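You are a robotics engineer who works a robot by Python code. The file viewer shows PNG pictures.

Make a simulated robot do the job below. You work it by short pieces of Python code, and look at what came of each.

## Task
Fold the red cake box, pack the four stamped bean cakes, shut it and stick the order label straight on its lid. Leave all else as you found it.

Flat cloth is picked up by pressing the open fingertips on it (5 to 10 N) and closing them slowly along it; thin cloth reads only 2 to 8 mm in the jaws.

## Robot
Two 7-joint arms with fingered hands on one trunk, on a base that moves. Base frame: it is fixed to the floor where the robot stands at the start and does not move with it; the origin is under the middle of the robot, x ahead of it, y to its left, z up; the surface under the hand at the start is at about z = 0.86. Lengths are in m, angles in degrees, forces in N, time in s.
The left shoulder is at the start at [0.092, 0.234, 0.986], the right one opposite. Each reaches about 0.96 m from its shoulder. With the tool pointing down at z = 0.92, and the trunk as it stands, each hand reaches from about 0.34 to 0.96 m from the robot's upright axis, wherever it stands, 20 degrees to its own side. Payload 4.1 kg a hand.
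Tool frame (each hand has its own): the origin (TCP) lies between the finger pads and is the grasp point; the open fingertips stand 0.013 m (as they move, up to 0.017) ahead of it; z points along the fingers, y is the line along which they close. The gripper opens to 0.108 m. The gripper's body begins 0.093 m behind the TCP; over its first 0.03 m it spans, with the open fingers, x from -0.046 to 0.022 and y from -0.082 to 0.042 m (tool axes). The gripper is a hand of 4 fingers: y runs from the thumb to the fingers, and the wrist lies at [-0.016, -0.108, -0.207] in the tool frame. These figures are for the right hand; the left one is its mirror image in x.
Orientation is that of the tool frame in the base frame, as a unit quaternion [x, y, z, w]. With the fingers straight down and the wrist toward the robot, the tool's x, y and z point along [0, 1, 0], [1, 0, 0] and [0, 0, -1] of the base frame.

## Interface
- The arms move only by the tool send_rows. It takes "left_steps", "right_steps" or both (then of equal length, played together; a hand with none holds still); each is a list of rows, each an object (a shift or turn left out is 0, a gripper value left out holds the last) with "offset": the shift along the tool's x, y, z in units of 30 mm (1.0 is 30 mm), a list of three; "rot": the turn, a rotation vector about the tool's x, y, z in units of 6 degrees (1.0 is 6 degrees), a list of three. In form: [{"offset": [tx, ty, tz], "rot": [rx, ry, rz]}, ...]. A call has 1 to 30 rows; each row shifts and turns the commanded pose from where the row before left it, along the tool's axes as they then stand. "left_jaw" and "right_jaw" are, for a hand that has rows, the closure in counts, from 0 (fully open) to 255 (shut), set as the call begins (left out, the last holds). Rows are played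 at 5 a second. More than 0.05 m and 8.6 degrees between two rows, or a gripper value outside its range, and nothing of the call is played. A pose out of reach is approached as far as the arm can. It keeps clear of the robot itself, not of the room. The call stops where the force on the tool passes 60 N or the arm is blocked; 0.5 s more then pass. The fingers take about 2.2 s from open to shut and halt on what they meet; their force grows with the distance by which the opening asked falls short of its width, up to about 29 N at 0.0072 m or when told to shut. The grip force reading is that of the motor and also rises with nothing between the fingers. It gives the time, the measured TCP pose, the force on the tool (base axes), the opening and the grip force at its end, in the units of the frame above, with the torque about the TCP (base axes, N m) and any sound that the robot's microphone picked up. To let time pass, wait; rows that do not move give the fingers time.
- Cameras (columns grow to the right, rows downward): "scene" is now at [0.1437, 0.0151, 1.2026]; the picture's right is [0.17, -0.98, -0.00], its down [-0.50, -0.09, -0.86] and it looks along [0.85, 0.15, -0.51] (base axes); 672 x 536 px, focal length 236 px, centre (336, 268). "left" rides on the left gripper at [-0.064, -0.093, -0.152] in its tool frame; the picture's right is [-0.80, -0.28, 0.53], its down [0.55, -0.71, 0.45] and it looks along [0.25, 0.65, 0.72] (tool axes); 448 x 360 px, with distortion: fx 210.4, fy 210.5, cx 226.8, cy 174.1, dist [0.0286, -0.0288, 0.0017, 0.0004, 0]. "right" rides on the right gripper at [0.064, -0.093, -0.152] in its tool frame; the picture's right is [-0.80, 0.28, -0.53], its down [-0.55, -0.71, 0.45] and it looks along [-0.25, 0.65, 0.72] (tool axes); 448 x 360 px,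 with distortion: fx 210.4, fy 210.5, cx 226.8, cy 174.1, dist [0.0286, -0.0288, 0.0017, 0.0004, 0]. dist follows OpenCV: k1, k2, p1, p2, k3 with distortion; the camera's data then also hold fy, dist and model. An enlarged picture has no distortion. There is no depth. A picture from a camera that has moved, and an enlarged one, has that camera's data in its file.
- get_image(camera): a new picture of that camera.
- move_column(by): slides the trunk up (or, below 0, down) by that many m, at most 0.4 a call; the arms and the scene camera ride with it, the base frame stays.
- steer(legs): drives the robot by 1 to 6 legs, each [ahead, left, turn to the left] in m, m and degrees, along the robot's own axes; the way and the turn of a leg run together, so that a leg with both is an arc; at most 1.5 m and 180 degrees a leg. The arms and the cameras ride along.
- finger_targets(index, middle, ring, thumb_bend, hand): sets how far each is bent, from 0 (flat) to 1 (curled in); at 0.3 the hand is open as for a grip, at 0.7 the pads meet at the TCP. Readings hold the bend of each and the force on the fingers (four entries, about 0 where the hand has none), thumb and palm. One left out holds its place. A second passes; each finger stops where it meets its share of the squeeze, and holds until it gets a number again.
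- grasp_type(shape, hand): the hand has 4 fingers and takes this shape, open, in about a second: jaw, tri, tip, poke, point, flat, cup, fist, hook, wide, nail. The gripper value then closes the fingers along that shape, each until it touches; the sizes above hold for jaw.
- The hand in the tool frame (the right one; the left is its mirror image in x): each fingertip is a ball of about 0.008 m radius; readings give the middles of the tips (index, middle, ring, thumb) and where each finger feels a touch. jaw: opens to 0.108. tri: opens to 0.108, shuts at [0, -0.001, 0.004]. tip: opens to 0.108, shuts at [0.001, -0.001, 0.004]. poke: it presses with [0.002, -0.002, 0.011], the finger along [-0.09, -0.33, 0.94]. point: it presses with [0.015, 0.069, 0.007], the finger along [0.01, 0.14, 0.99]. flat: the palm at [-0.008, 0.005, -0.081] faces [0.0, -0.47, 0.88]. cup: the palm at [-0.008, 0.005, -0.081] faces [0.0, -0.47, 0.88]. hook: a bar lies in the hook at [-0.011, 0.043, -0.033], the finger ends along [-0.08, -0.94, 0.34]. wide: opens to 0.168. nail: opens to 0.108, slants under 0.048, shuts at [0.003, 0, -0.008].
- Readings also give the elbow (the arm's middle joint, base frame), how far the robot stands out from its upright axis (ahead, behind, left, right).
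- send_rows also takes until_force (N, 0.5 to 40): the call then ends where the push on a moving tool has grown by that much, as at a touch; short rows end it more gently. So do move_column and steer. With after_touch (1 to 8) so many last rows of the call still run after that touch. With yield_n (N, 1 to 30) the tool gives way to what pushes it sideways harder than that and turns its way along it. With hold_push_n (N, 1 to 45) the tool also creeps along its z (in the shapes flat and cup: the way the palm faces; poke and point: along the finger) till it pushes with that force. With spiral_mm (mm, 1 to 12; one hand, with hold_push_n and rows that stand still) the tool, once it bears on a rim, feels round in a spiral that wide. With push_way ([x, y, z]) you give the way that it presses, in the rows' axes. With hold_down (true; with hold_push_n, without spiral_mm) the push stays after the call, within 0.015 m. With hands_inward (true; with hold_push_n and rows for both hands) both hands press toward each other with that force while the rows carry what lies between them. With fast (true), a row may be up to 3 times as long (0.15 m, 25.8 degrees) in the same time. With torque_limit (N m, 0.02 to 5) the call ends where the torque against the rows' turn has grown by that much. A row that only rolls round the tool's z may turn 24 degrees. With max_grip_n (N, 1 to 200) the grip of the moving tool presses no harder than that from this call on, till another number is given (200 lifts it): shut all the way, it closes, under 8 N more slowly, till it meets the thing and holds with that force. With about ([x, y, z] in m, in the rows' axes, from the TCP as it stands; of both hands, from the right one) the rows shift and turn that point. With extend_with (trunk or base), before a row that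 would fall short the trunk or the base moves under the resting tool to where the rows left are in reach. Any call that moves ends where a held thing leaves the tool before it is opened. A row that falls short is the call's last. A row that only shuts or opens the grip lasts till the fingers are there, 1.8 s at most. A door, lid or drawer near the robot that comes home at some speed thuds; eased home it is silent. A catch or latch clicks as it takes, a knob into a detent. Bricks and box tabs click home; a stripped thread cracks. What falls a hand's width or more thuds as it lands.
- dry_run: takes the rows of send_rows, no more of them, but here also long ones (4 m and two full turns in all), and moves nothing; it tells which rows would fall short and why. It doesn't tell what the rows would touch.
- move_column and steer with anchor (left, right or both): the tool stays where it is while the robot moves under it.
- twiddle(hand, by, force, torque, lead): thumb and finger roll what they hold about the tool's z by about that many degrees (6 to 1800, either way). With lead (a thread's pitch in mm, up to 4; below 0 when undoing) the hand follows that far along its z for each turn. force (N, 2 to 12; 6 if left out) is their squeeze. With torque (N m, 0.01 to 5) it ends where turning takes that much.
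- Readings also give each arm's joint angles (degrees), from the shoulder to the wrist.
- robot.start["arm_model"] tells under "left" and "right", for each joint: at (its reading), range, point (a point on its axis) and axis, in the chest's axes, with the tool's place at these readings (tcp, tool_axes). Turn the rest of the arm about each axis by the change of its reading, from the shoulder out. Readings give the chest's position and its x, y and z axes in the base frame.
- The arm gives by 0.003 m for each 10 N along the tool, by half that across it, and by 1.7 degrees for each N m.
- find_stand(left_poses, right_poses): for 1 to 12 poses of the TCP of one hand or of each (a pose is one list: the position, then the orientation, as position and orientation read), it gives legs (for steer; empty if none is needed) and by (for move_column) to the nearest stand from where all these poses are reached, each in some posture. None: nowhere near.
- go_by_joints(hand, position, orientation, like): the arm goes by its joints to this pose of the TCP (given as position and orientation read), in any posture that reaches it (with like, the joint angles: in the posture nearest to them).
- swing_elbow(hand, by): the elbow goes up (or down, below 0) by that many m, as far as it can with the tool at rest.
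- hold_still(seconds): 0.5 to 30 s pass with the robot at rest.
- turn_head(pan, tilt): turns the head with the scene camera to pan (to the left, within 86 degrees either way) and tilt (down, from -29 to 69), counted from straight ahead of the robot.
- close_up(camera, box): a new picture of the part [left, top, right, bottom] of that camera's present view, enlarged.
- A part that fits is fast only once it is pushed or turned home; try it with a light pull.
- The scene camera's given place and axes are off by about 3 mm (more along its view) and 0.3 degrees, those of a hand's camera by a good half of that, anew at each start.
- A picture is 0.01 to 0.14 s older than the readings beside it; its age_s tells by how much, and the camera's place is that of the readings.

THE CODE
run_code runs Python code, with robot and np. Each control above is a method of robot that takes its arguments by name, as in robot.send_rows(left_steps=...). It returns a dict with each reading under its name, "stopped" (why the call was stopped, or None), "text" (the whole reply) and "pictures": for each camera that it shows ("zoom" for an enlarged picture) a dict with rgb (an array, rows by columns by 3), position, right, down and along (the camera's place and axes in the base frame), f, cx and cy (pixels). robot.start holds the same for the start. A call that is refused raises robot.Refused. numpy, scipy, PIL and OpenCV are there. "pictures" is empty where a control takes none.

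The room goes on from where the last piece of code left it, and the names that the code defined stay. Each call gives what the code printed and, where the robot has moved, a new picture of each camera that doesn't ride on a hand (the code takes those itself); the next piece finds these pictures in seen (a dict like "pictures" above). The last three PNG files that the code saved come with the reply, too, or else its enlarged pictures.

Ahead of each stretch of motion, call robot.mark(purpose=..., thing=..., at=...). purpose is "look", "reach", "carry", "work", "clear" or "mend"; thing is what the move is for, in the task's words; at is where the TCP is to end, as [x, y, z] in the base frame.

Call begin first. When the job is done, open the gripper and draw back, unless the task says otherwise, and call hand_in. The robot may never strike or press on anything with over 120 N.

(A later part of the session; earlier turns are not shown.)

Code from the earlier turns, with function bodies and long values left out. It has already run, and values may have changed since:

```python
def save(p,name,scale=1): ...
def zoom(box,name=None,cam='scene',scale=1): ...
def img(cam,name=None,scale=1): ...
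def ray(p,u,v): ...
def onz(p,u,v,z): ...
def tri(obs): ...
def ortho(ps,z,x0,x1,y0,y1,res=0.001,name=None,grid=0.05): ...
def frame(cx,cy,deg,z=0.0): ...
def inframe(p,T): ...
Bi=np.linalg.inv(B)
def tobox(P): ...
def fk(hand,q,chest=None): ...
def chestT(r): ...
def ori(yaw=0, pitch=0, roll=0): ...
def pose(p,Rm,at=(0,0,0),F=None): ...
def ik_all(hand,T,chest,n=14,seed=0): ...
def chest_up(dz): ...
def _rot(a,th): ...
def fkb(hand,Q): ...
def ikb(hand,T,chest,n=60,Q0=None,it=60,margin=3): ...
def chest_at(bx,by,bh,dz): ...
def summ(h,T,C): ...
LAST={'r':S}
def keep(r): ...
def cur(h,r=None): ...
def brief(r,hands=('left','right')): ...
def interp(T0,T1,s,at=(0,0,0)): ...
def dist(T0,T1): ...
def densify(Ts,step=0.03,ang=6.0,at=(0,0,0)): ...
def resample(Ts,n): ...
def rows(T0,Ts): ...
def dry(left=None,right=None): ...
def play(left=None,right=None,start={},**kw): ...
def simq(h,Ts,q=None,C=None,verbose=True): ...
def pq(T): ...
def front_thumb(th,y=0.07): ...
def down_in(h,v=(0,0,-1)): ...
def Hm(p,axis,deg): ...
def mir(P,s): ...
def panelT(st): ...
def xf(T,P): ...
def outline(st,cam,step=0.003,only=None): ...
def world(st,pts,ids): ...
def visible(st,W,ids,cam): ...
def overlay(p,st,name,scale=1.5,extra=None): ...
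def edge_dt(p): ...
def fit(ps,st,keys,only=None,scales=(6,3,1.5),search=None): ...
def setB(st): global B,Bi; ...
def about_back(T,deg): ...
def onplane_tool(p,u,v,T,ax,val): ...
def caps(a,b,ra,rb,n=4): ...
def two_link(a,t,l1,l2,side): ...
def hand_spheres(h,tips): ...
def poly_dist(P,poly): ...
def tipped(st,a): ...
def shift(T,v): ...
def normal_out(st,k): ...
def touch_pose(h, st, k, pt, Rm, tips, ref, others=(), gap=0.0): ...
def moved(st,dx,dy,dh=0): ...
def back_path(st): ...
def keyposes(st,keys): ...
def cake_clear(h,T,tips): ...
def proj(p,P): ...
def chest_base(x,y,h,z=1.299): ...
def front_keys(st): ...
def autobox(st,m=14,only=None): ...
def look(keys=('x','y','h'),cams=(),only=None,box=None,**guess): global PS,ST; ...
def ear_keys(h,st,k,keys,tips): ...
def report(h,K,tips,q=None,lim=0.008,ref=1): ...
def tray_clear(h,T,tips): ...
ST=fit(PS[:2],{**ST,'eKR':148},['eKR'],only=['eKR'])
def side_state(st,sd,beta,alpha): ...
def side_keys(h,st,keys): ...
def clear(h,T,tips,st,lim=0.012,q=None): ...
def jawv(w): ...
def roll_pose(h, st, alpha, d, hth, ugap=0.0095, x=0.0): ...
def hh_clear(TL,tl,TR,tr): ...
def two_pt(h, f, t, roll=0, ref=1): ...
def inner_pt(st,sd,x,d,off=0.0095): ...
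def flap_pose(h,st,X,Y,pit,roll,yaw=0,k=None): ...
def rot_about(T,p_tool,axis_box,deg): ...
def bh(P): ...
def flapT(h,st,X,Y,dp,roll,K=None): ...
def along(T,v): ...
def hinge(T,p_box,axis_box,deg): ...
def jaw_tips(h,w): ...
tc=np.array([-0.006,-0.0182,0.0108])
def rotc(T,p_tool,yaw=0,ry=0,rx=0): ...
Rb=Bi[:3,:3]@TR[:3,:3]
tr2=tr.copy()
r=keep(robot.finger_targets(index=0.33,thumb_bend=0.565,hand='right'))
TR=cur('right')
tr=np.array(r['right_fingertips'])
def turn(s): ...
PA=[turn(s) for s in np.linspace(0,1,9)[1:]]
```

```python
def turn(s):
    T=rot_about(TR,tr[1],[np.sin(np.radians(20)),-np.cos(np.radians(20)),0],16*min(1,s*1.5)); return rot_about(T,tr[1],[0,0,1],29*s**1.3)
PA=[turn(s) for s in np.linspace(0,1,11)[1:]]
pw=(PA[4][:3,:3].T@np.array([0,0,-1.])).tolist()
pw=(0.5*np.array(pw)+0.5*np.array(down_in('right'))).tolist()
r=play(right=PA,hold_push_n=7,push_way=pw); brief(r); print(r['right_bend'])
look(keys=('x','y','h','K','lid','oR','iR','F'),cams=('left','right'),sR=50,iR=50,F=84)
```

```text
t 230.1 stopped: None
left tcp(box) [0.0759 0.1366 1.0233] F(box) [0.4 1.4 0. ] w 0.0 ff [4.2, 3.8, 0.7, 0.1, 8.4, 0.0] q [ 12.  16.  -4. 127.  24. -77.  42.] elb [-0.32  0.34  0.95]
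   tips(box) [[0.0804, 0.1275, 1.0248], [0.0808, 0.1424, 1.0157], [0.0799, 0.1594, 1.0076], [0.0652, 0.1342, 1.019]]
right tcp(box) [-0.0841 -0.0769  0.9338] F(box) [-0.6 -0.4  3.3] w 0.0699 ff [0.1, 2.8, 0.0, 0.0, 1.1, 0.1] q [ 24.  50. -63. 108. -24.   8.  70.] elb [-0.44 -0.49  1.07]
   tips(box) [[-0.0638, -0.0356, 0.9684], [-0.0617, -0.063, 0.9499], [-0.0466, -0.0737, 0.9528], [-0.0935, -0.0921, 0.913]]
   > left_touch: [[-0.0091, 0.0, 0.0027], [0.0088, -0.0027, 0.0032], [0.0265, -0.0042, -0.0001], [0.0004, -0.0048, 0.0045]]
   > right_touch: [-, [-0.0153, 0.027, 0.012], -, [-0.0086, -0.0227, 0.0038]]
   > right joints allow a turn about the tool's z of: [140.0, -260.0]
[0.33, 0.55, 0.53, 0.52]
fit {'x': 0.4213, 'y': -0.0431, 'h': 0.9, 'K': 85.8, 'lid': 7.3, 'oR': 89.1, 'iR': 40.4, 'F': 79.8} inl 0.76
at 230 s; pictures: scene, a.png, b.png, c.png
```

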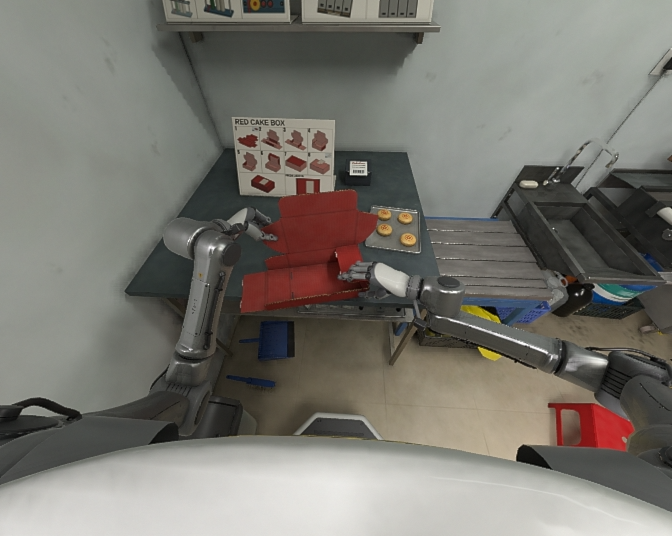

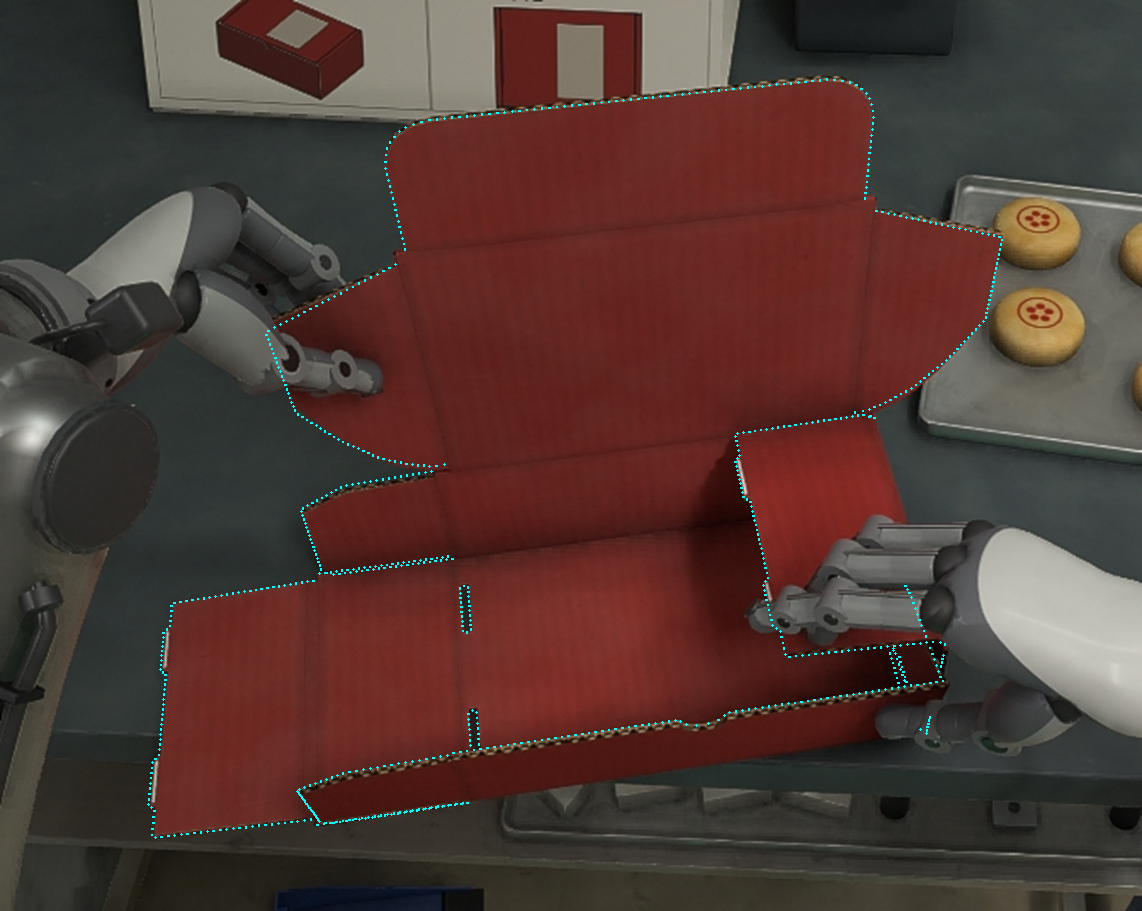

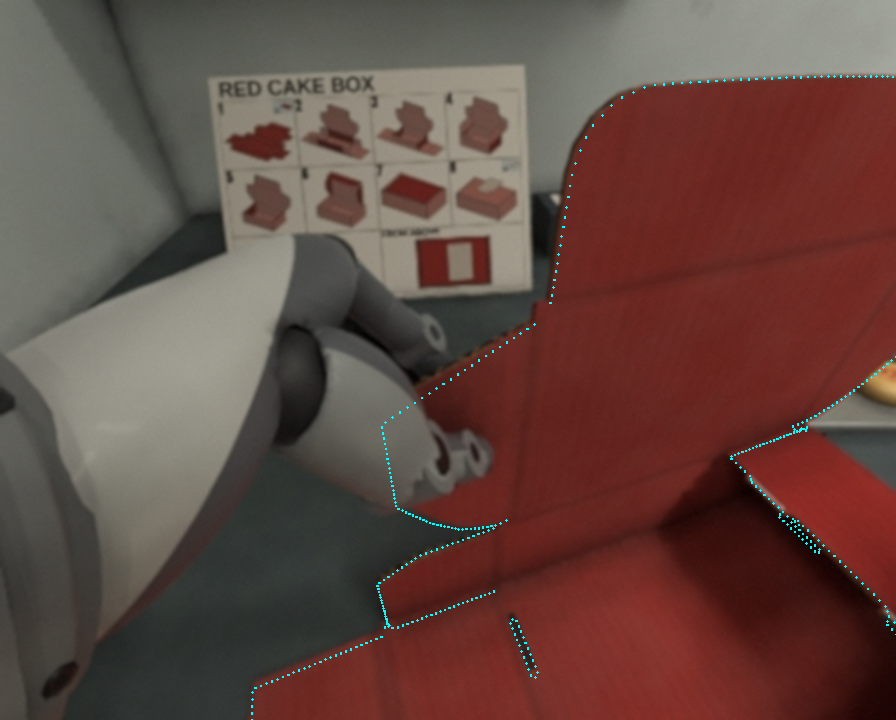

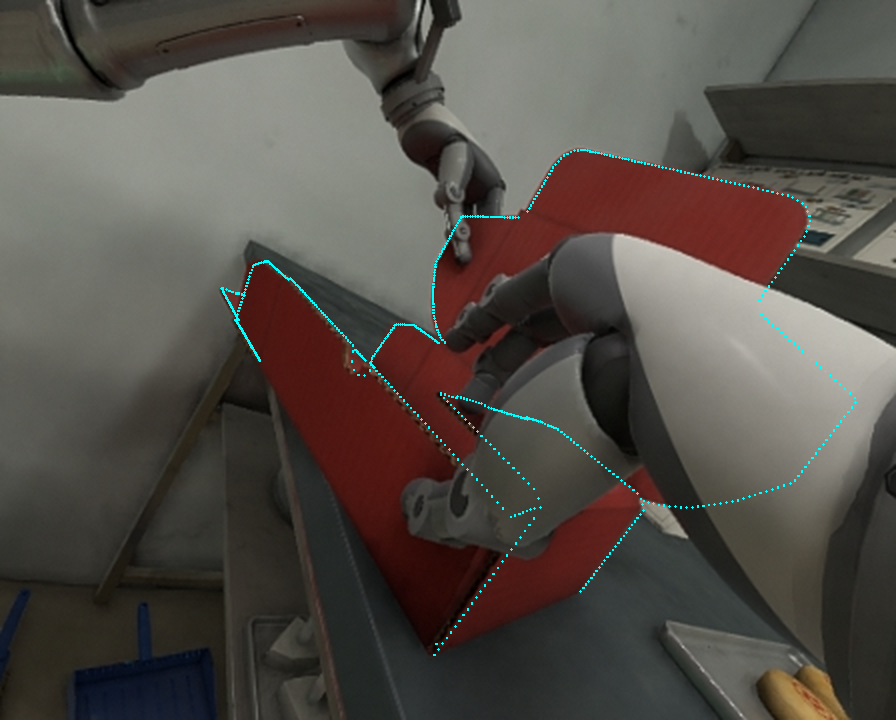

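```python
TR=cur('right'); tr=np.array(LAST['r']['right_fingertips']); print(bh(xf(TR,tr)))
PA=[shift(TR,[0.002*s,0.001*s,-0.024*s]) for s in np.linspace(0,1,9)[1:]]
print(clear('right',PA[-1],tr,{**side_state(ST,'R',89,116),'F':85},0.005))
r=play(right=PA,until_force=7); brief(r); print(r['right_bend'])
look(keys=('x','y','h','K','lid','oR','iR','F'),cams=('left','right'),sR=52,iR=52,F=82)
```

```text
[[-0.0666 -0.032   0.1079]
 [-0.0651 -0.0595  0.0894]
 [-0.0503 -0.0706  0.0923]
 [-0.0977 -0.0877  0.0525]]
[(1, 'iR', 'ring tip'), (3, 'iR', 'middle tip')]
t 231.4 stopped: stopped in row 4 (right hand): the held thing left the tool; the commanded pose is now the measured one
left tcp(box) [0.0773 0.1366 1.0234] F(box) [0.9 0.3 0.1] w 0.0 ff [4.3, 3.5, 0.8, 0.0, 8.2, 0.1] q [ 12.  16.  -4. 127.  24. -77.  42.] elb [-0.31  0.35  0.95]
   tips(box) [[0.0816, 0.1273, 1.0249], [0.0824, 0.1422, 1.0158], [0.082, 0.1593, 1.0077], [0.0667, 0.1344, 1.0191]]
right tcp(box) [-0.0882 -0.0722  0.9306] F(box) [-1.3 -0.8  4.5] w 0.0699 ff [0.0, 3.9, 0.1, 0.0, 0.3, 0.0] q [ 24.  49. -62. 107. -24.  10.  69.] elb [-0.46 -0.47  1.06]
   tips(box) [[-0.0673, -0.0315, 0.9656], [-0.0656, -0.0589, 0.947], [-0.0508, -0.07, 0.95], [-0.0977, -0.087, 0.9096]]
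   > left_touch: [[-0.0096, 0.0001, 0.0027], [0.0088, -0.0023, 0.0042], [0.0272, -0.0049, 0.0002], [0.0003, -0.0047, 0.003]]
   > right_touch: [-, [-0.0153, 0.0276, 0.0116], -, [-0.0079, -0.0221, 0.0043]]
   > right joints allow a turn about the tool's z of: [140.0, -260.0]
   > stopped in row 4 (right hand): the held thing left the tool; the commanded pose is now the measured one
[0.33, 0.54, 0.53, 0.52]
fit {'x': 0.4214, 'y': -0.043, 'h': 0.9, 'K': 85.6, 'lid': 7.8, 'oR': 88.8, 'iR': 41.7, 'F': 80.5} inl 0.75
at 231 s; pictures: scene, a.png, b.png, c.png
```

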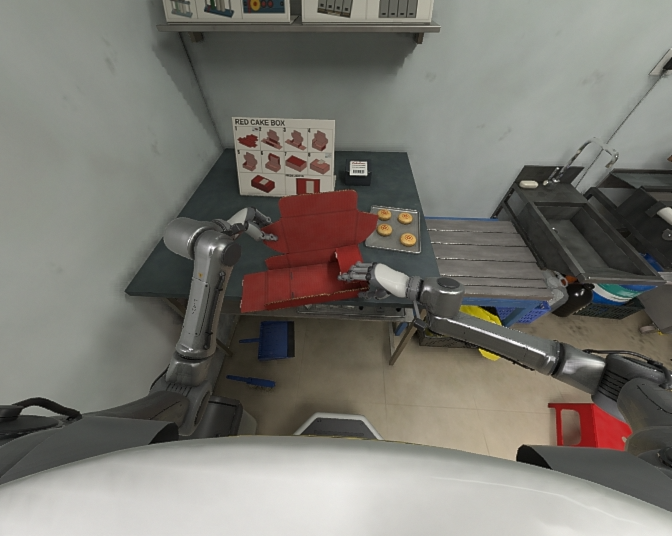

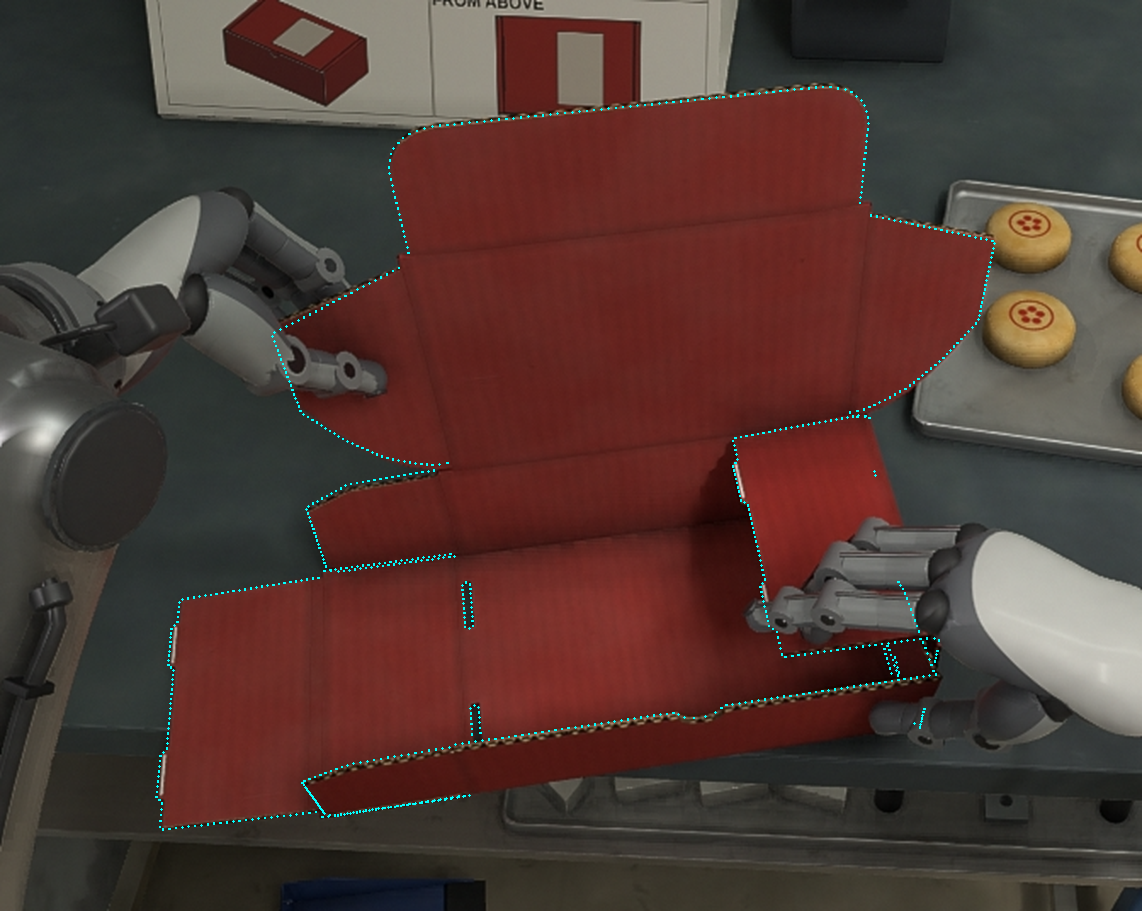

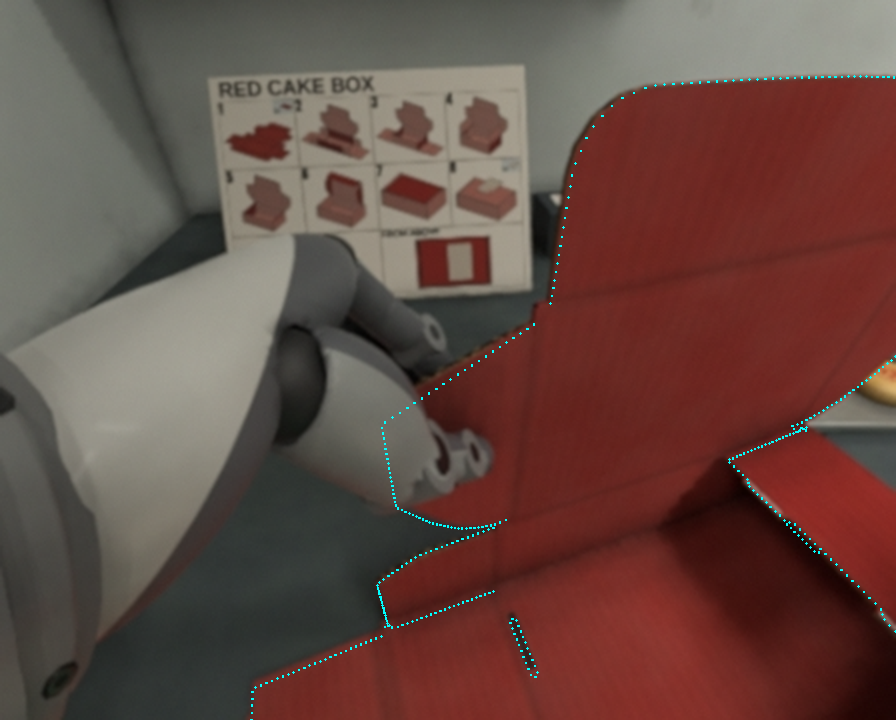

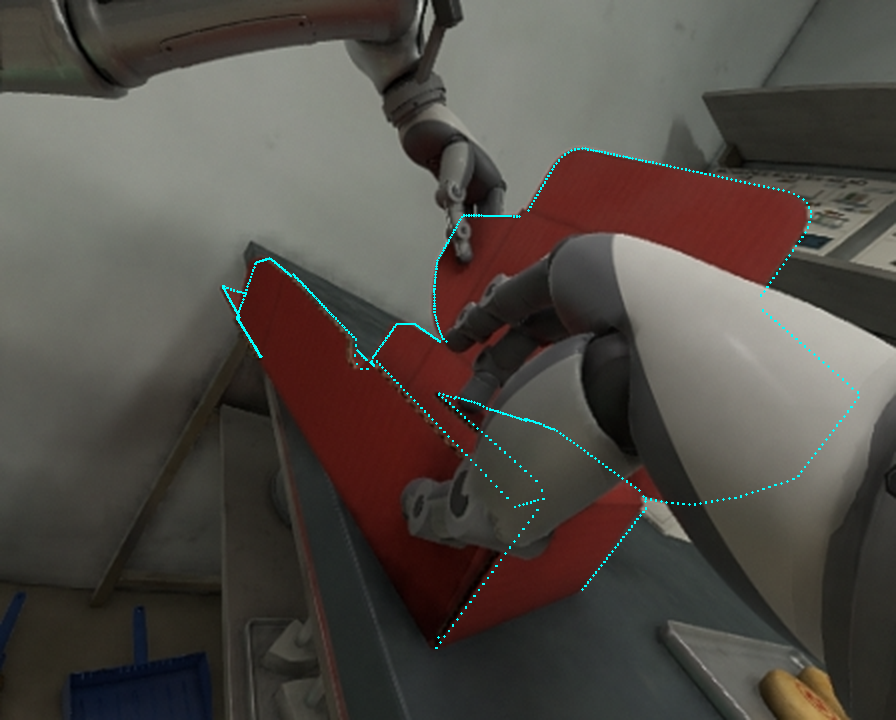

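```python
TR=cur('right')
PA=[shift(TR,[0.001*s,0.001*s,-0.022*s]) for s in np.linspace(0,1,8)[1:]]
r=play(right=PA,until_force=7); brief(r); print(r['right_bend'])
look(keys=('x','y','h','K','lid','oR','iR','F'),cams=('left','right'),sR=52,iR=52,F=82)
```

```text
t 232.2 stopped: stopped in row 2 (right hand): the held thing left the tool; the commanded pose is now the measured one
left tcp(box) [0.0772 0.1366 1.0233] F(box) [-0.3  0.2 -0.4] w 0.0 ff [4.1, 3.6, 0.6, 0.0, 8.1, 0.0] q [ 12.  16.  -4. 127.  24. -77.  42.] elb [-0.31  0.35  0.95]
   tips(box) [[0.0815, 0.1274, 1.0248], [0.0809, 0.1422, 1.0141], [0.0818, 0.1593, 1.0076], [0.0665, 0.1345, 1.019]]
right tcp(box) [-0.0873 -0.0731  0.932 ] F(box) [ 0.1 -0.3  1.3] w 0.07 ff [0.0, 2.0, 0.0, 0.0, 0.3, 0.0] q [ 24.  49. -62. 107. -24.  10.  69.] elb [-0.46 -0.47  1.07]
   tips(box) [[-0.0666, -0.0325, 0.9671], [-0.0649, -0.0598, 0.9484], [-0.05, -0.0709, 0.9514], [-0.0969, -0.088, 0.911]]
   > left_touch: [[-0.0095, -0.0005, 0.0034], [0.009, -0.0024, 0.0031], [0.0275, -0.0043, -0.0001], [0.0002, -0.0048, 0.0032]]
   > right_touch: [-, [-0.0156, 0.0264, 0.0117], -, [-0.0076, -0.0224, 0.0045]]
   > right joints allow a turn about the tool's z of: [140.0, -260.0]
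   > stopped in row 2 (right hand): the held thing left the tool; the commanded pose is now the measured one
[0.33, 0.55, 0.53, 0.51]
fit {'x': 0.4213, 'y': -0.043, 'h': 0.9, 'K': 85.6, 'lid': 7.7, 'oR': 88.4, 'iR': 42.1, 'F': 80.6} inl 0.75
at 232 s; pictures: scene, a.png, b.png, c.png
```

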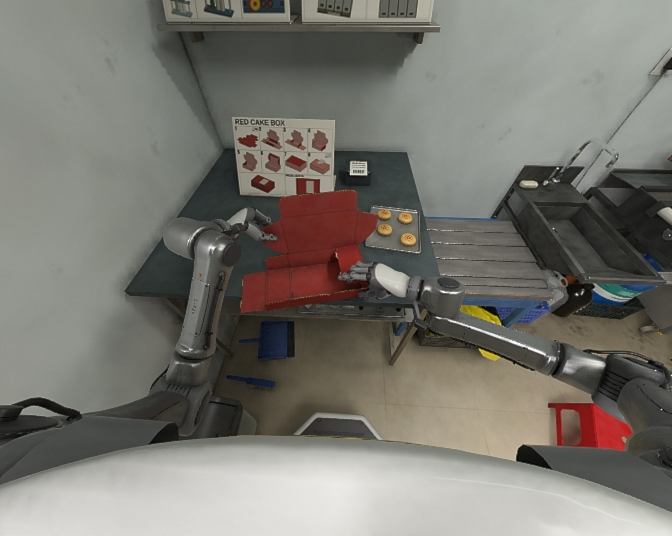

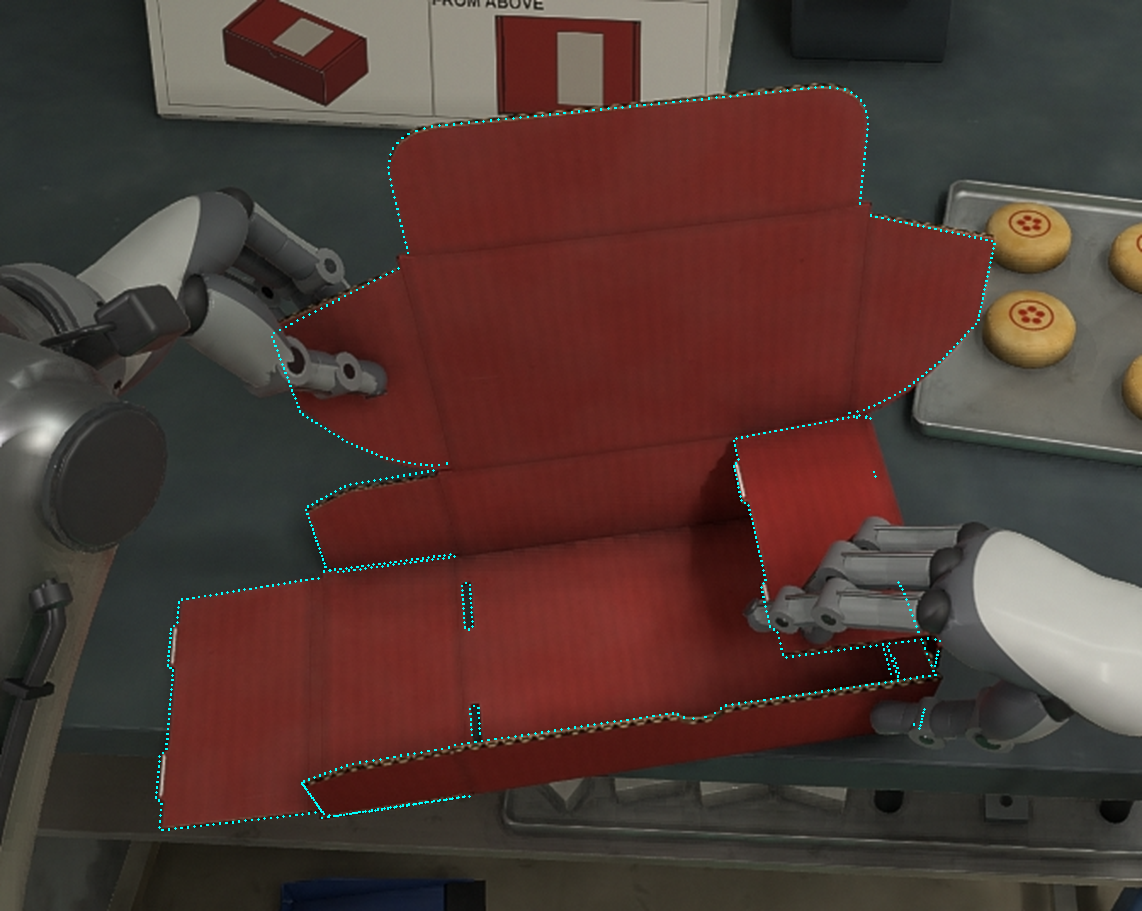

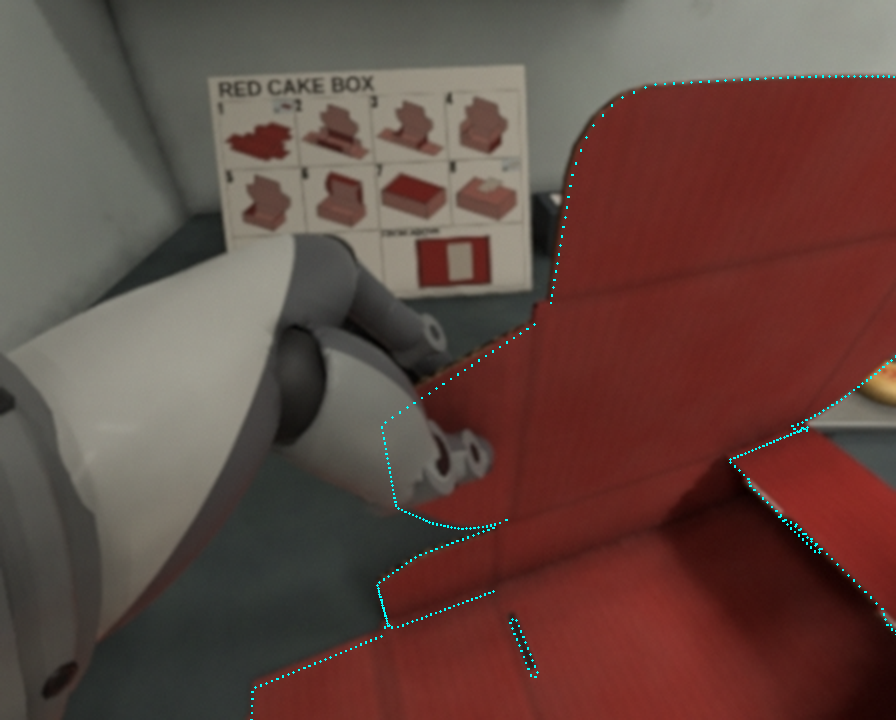

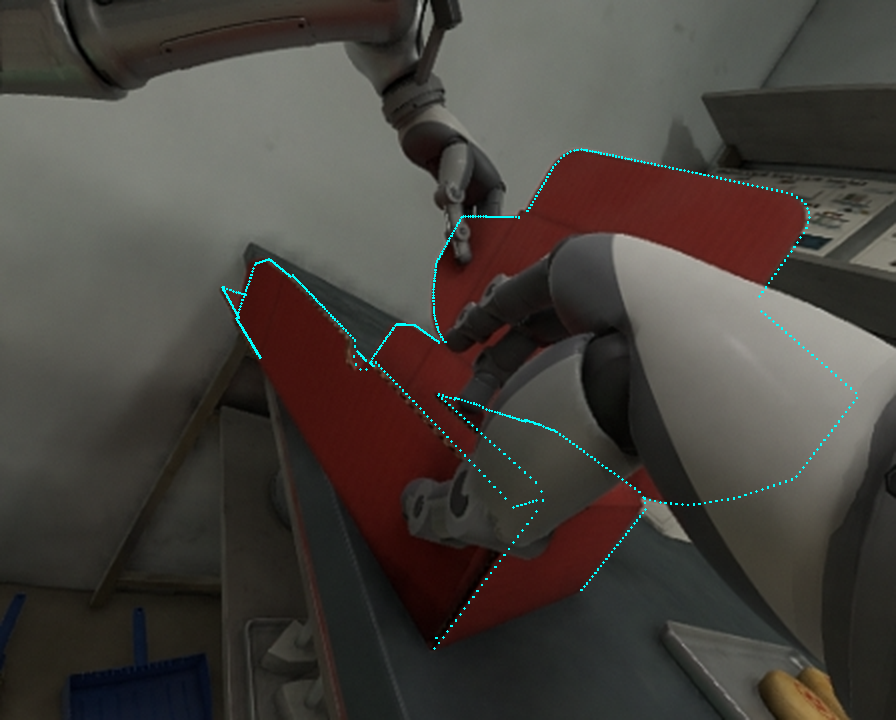

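```python
r=keep(robot.finger_targets(thumb_bend=0.47,hand='right')); brief(r,('right',))
TR=cur('right')
PA=[shift(TR,[0.001*s,0.001*s,-0.024*s]) for s in np.linspace(0,1,8)[1:]]
r=play(right=PA,until_force=8); brief(r); print(r['right_bend'])
look(keys=('x','y','h','K','lid','oR','iR','F'),cams=('left','right'),sR=52,iR=52,F=82)
```

```text
t 233.5 stopped: None
right tcp(box) [-0.0873 -0.0733  0.9321] F(box) [ 0.3 -0.3  1.7] w 0.0761 ff [0.0, 1.8, 0.0, 0.0, 0.0, 0.0] q [ 24.  49. -62. 107. -24.  10.  69.] elb [-0.45 -0.47  1.07]
   tips(box) [[-0.0666, -0.0327, 0.9672], [-0.0648, -0.06, 0.9485], [-0.05, -0.0711, 0.9515], [-0.0992, -0.0928, 0.9081]]
   > left_mean force: [0.22, 0.63, -0.51]
   > left_touch: [[-0.0088, -0.0005, 0.0029], [0.0091, -0.003, 0.0027], [0.0274, -0.0055, 0.0007], [0.0002, -0.0049, 0.003]]
   > right_mean force: [-0.28, -0.35, 1.88]
   > right_touch: [-, [-0.015, 0.0271, 0.0125], -, -]
t 234.8 stopped: stopped in row 4 (right hand): the force on the tool changed by as much as was asked; the commanded pose now lies on the row's line, as far along as the tool got
left tcp(box) [0.0774 0.1363 1.0231] F(box) [ 0.7 -0.5 -0.7] w 0.0005 ff [4.4, 3.7, 0.8, 0.1, 8.6, 0.0] q [ 12.  16.  -4. 127.  24. -77.  42.] elb [-0.31  0.35  0.95]
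   tips(box) [[0.081, 0.1276, 1.0261], [0.0823, 0.142, 1.0153], [0.082, 0.159, 1.0074], [0.0667, 0.1342, 1.0188]]
right tcp(box) [-0.0865 -0.0728  0.9266] F(box) [0.1 0.2 3.4] w 0.0761 ff [0.1, 3.2, 0.0, 0.0, 0.0, 0.2] q [ 23.  48. -62. 106. -24.  10.  68.] elb [-0.46 -0.47  1.06]
   tips(box) [[-0.0658, -0.0323, 0.9619], [-0.0624, -0.0579, 0.9437], [-0.0492, -0.0707, 0.9461], [-0.0983, -0.0923, 0.9026]]
   > left_touch: [[-0.0086, 0.0005, 0.0028], [0.0086, -0.0025, 0.003], [0.0273, -0.0048, 0.0005], [0.0005, -0.0048, 0.003]]
   > right_touch: [-, [-0.0143, 0.03, 0.0128], -, -]
   > right joints allow a turn about the tool's z of: [140.0, -260.0]
   > stopped in row 4 (right hand): the force on the tool changed by as much as was asked; the commanded pose now lies on the row's line, as far along as the tool got
[0.33, 0.53, 0.53, 0.49]
fit {'x': 0.4218, 'y': -0.0432, 'h': 0.9, 'K': 87.1, 'lid': 5.8, 'oR': 88.8, 'iR': 43.5, 'F': 78.2} inl 0.78
at 235 s; pictures: scene, a.png, b.png, c.png
```

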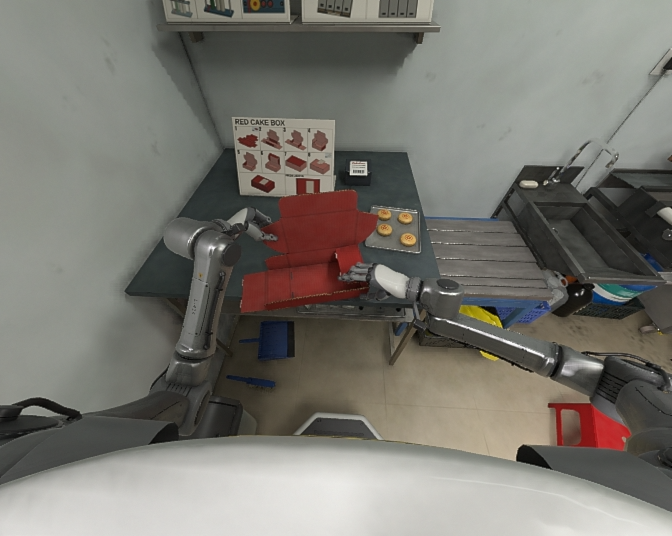

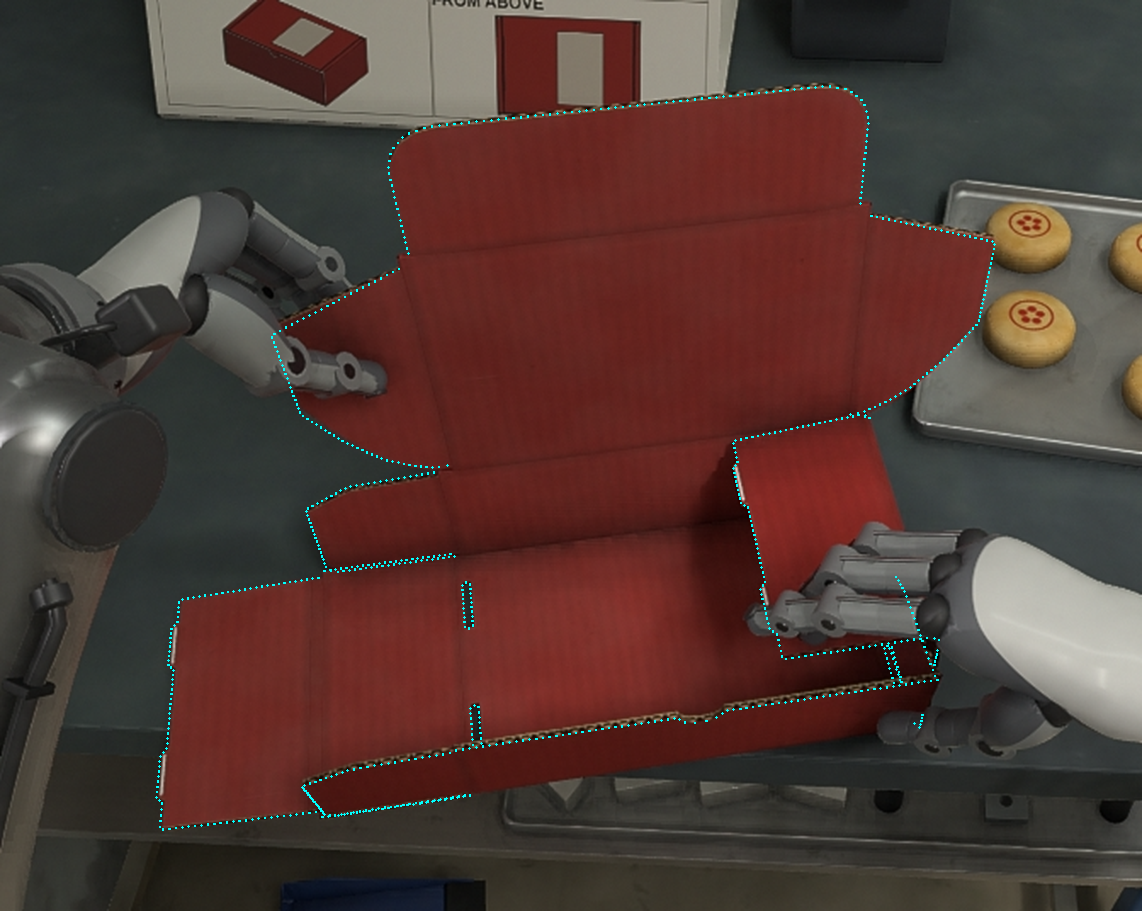

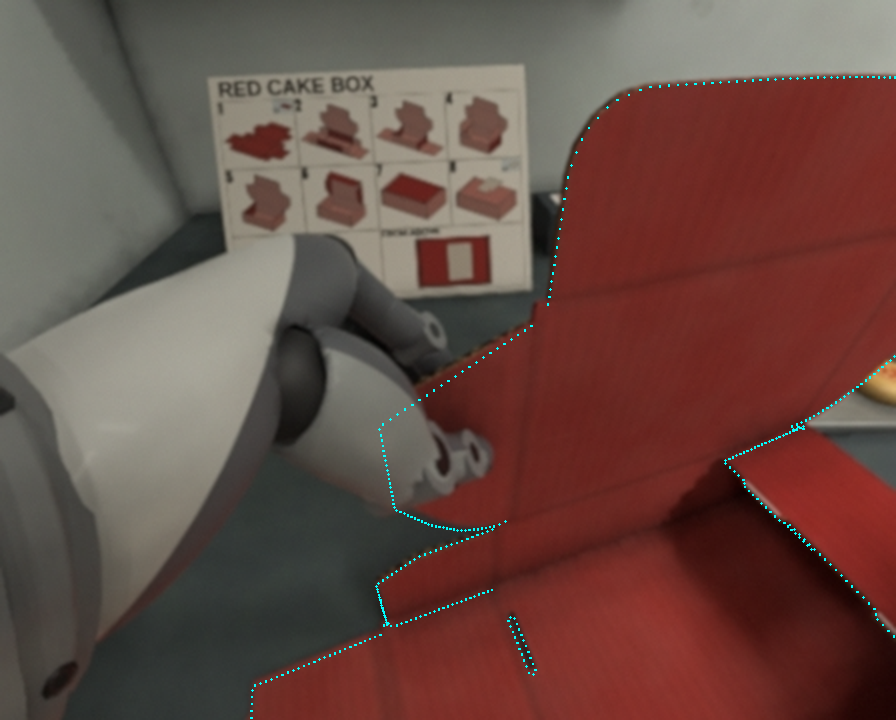

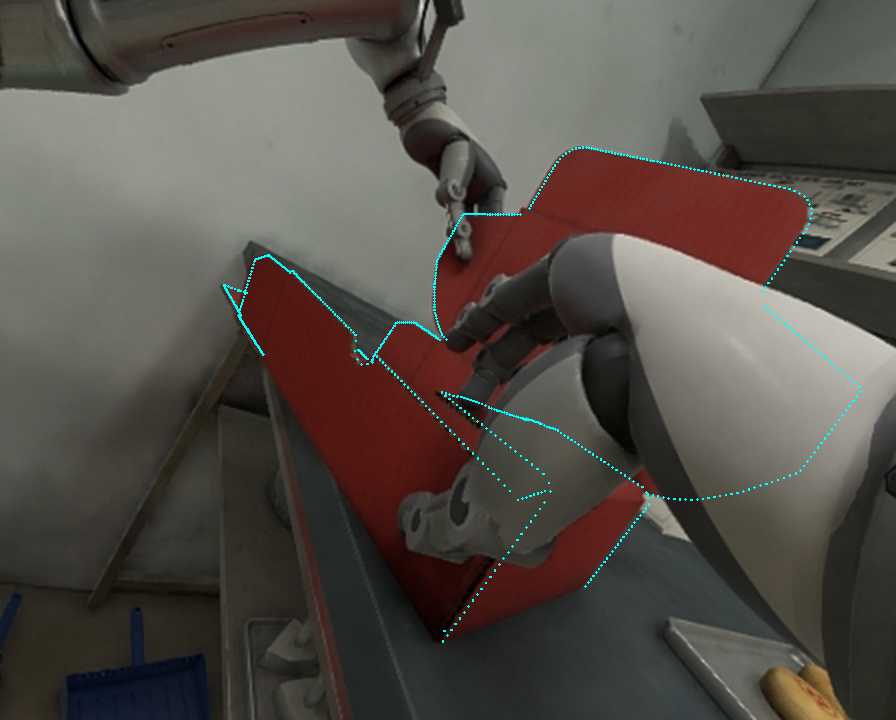

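```python
r=keep(robot.finger_targets(thumb_bend=0.655,hand='right')); brief(r,('right',)); print(r['right_bend'])
look(keys=('x','y','h','K','lid','oR','iR','F'),cams=('left','right'),F=85)
print(bh(xf(cur('right'),np.array(r['right_fingertips']))))
```

```text
t 236.1 stopped: None
right tcp(box) [-0.0871 -0.0721  0.9264] F(box) [ 0.5 -0.5  0.5] w 0.0536 ff [0.0, 1.2, 0.0, 0.0, 0.0, 0.0] q [ 23.  49. -62. 106. -24.  10.  68.] elb [-0.46 -0.47  1.06]
   tips(box) [[-0.0664, -0.0316, 0.9616], [-0.064, -0.0582, 0.943], [-0.0498, -0.07, 0.9459], [-0.0932, -0.0788, 0.9185]]
   > left_mean force: [0.28, 0.45, -0.24]
   > left_touch: [[-0.0089, -0.0001, 0.0033], [0.0085, -0.0025, 0.0042], [0.0259, -0.0058, -0.0006], [0.0002, -0.0045, 0.0031]]
   > right_mean force: [-0.59, -0.39, 1.58]
   > right_touch: [-, [-0.0145, 0.0282, 0.0135], -, -]
[0.33, 0.54, 0.53, 0.63]
fit {'x': 0.4267, 'y': -0.0443, 'h': 2.2, 'K': 87.6, 'lid': 6.1, 'oR': 88.9, 'iR': 45.6, 'F': 81.7} inl 0.76
[[-0.0718 -0.0287  0.1011]
 [-0.0701 -0.0554  0.0825]
 [-0.0561 -0.0676  0.0854]
 [-0.0997 -0.0754  0.058 ]]
at 236 s; pictures: scene, a.png, b.png, c.png
```

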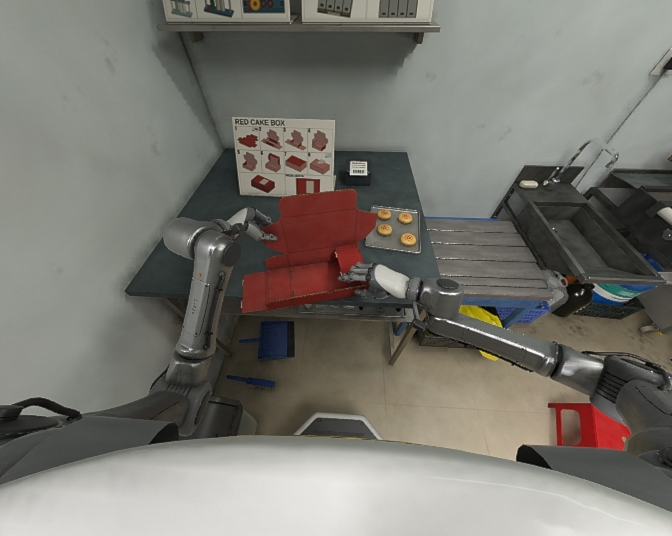

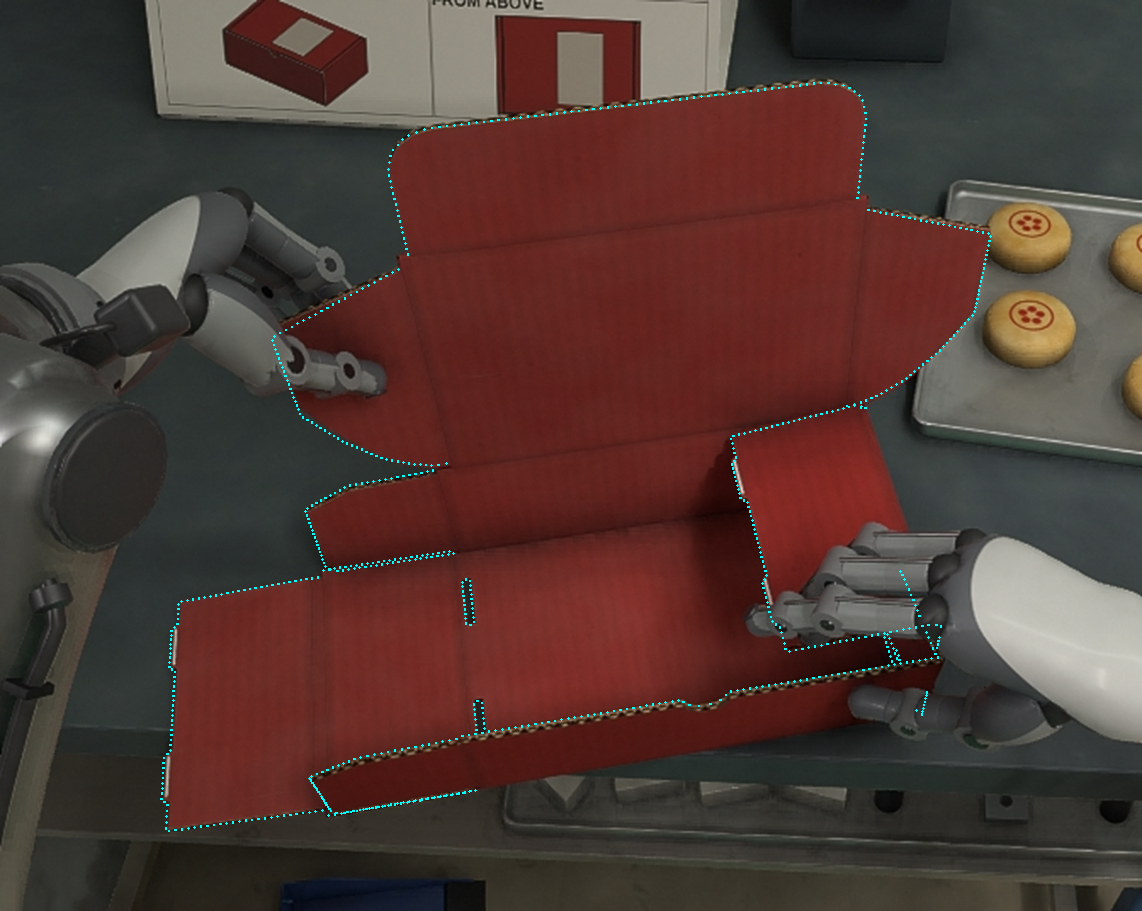

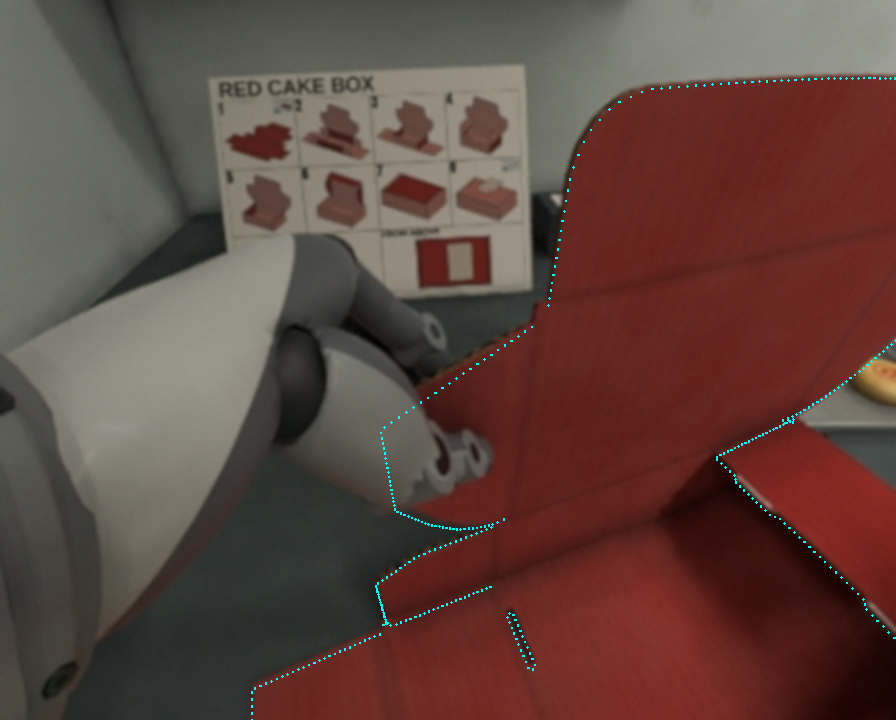

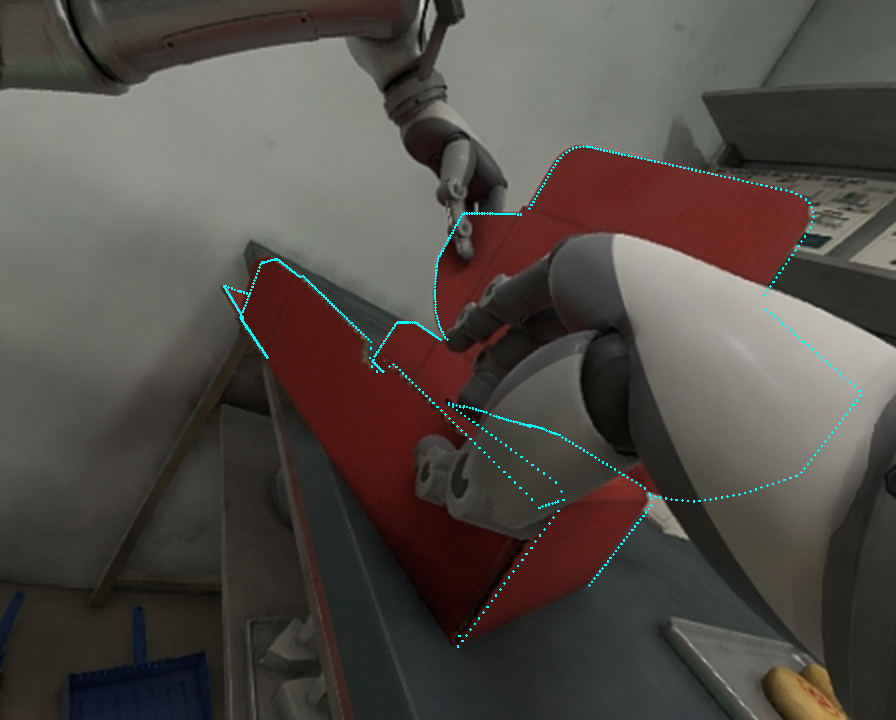

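```python
from PIL import Image
def bright(p,name,g=0.5,scale=1.3,gain=1.2):
    a=(np.clip((p['rgb']/255.)**g*gain,0,1)*255).astype(np.uint8); im=Image.fromarray(a); im=im.resize((int(im.width*scale),int(im.height*scale)),Image.LANCZOS); im.save(name)
za=zoom([330,255,380,300]); bright(za,'a.png',0.5,1.3)
zb=zoom([330,190,448,360],cam='left'); bright(zb,'b.png',0.5,1.6)
zc=zoom([170,170,340,340],cam='right'); bright(zc,'c.png',0.5,1.8)
```

```text
at 236 s; pictures: a.png, b.png, c.png
```

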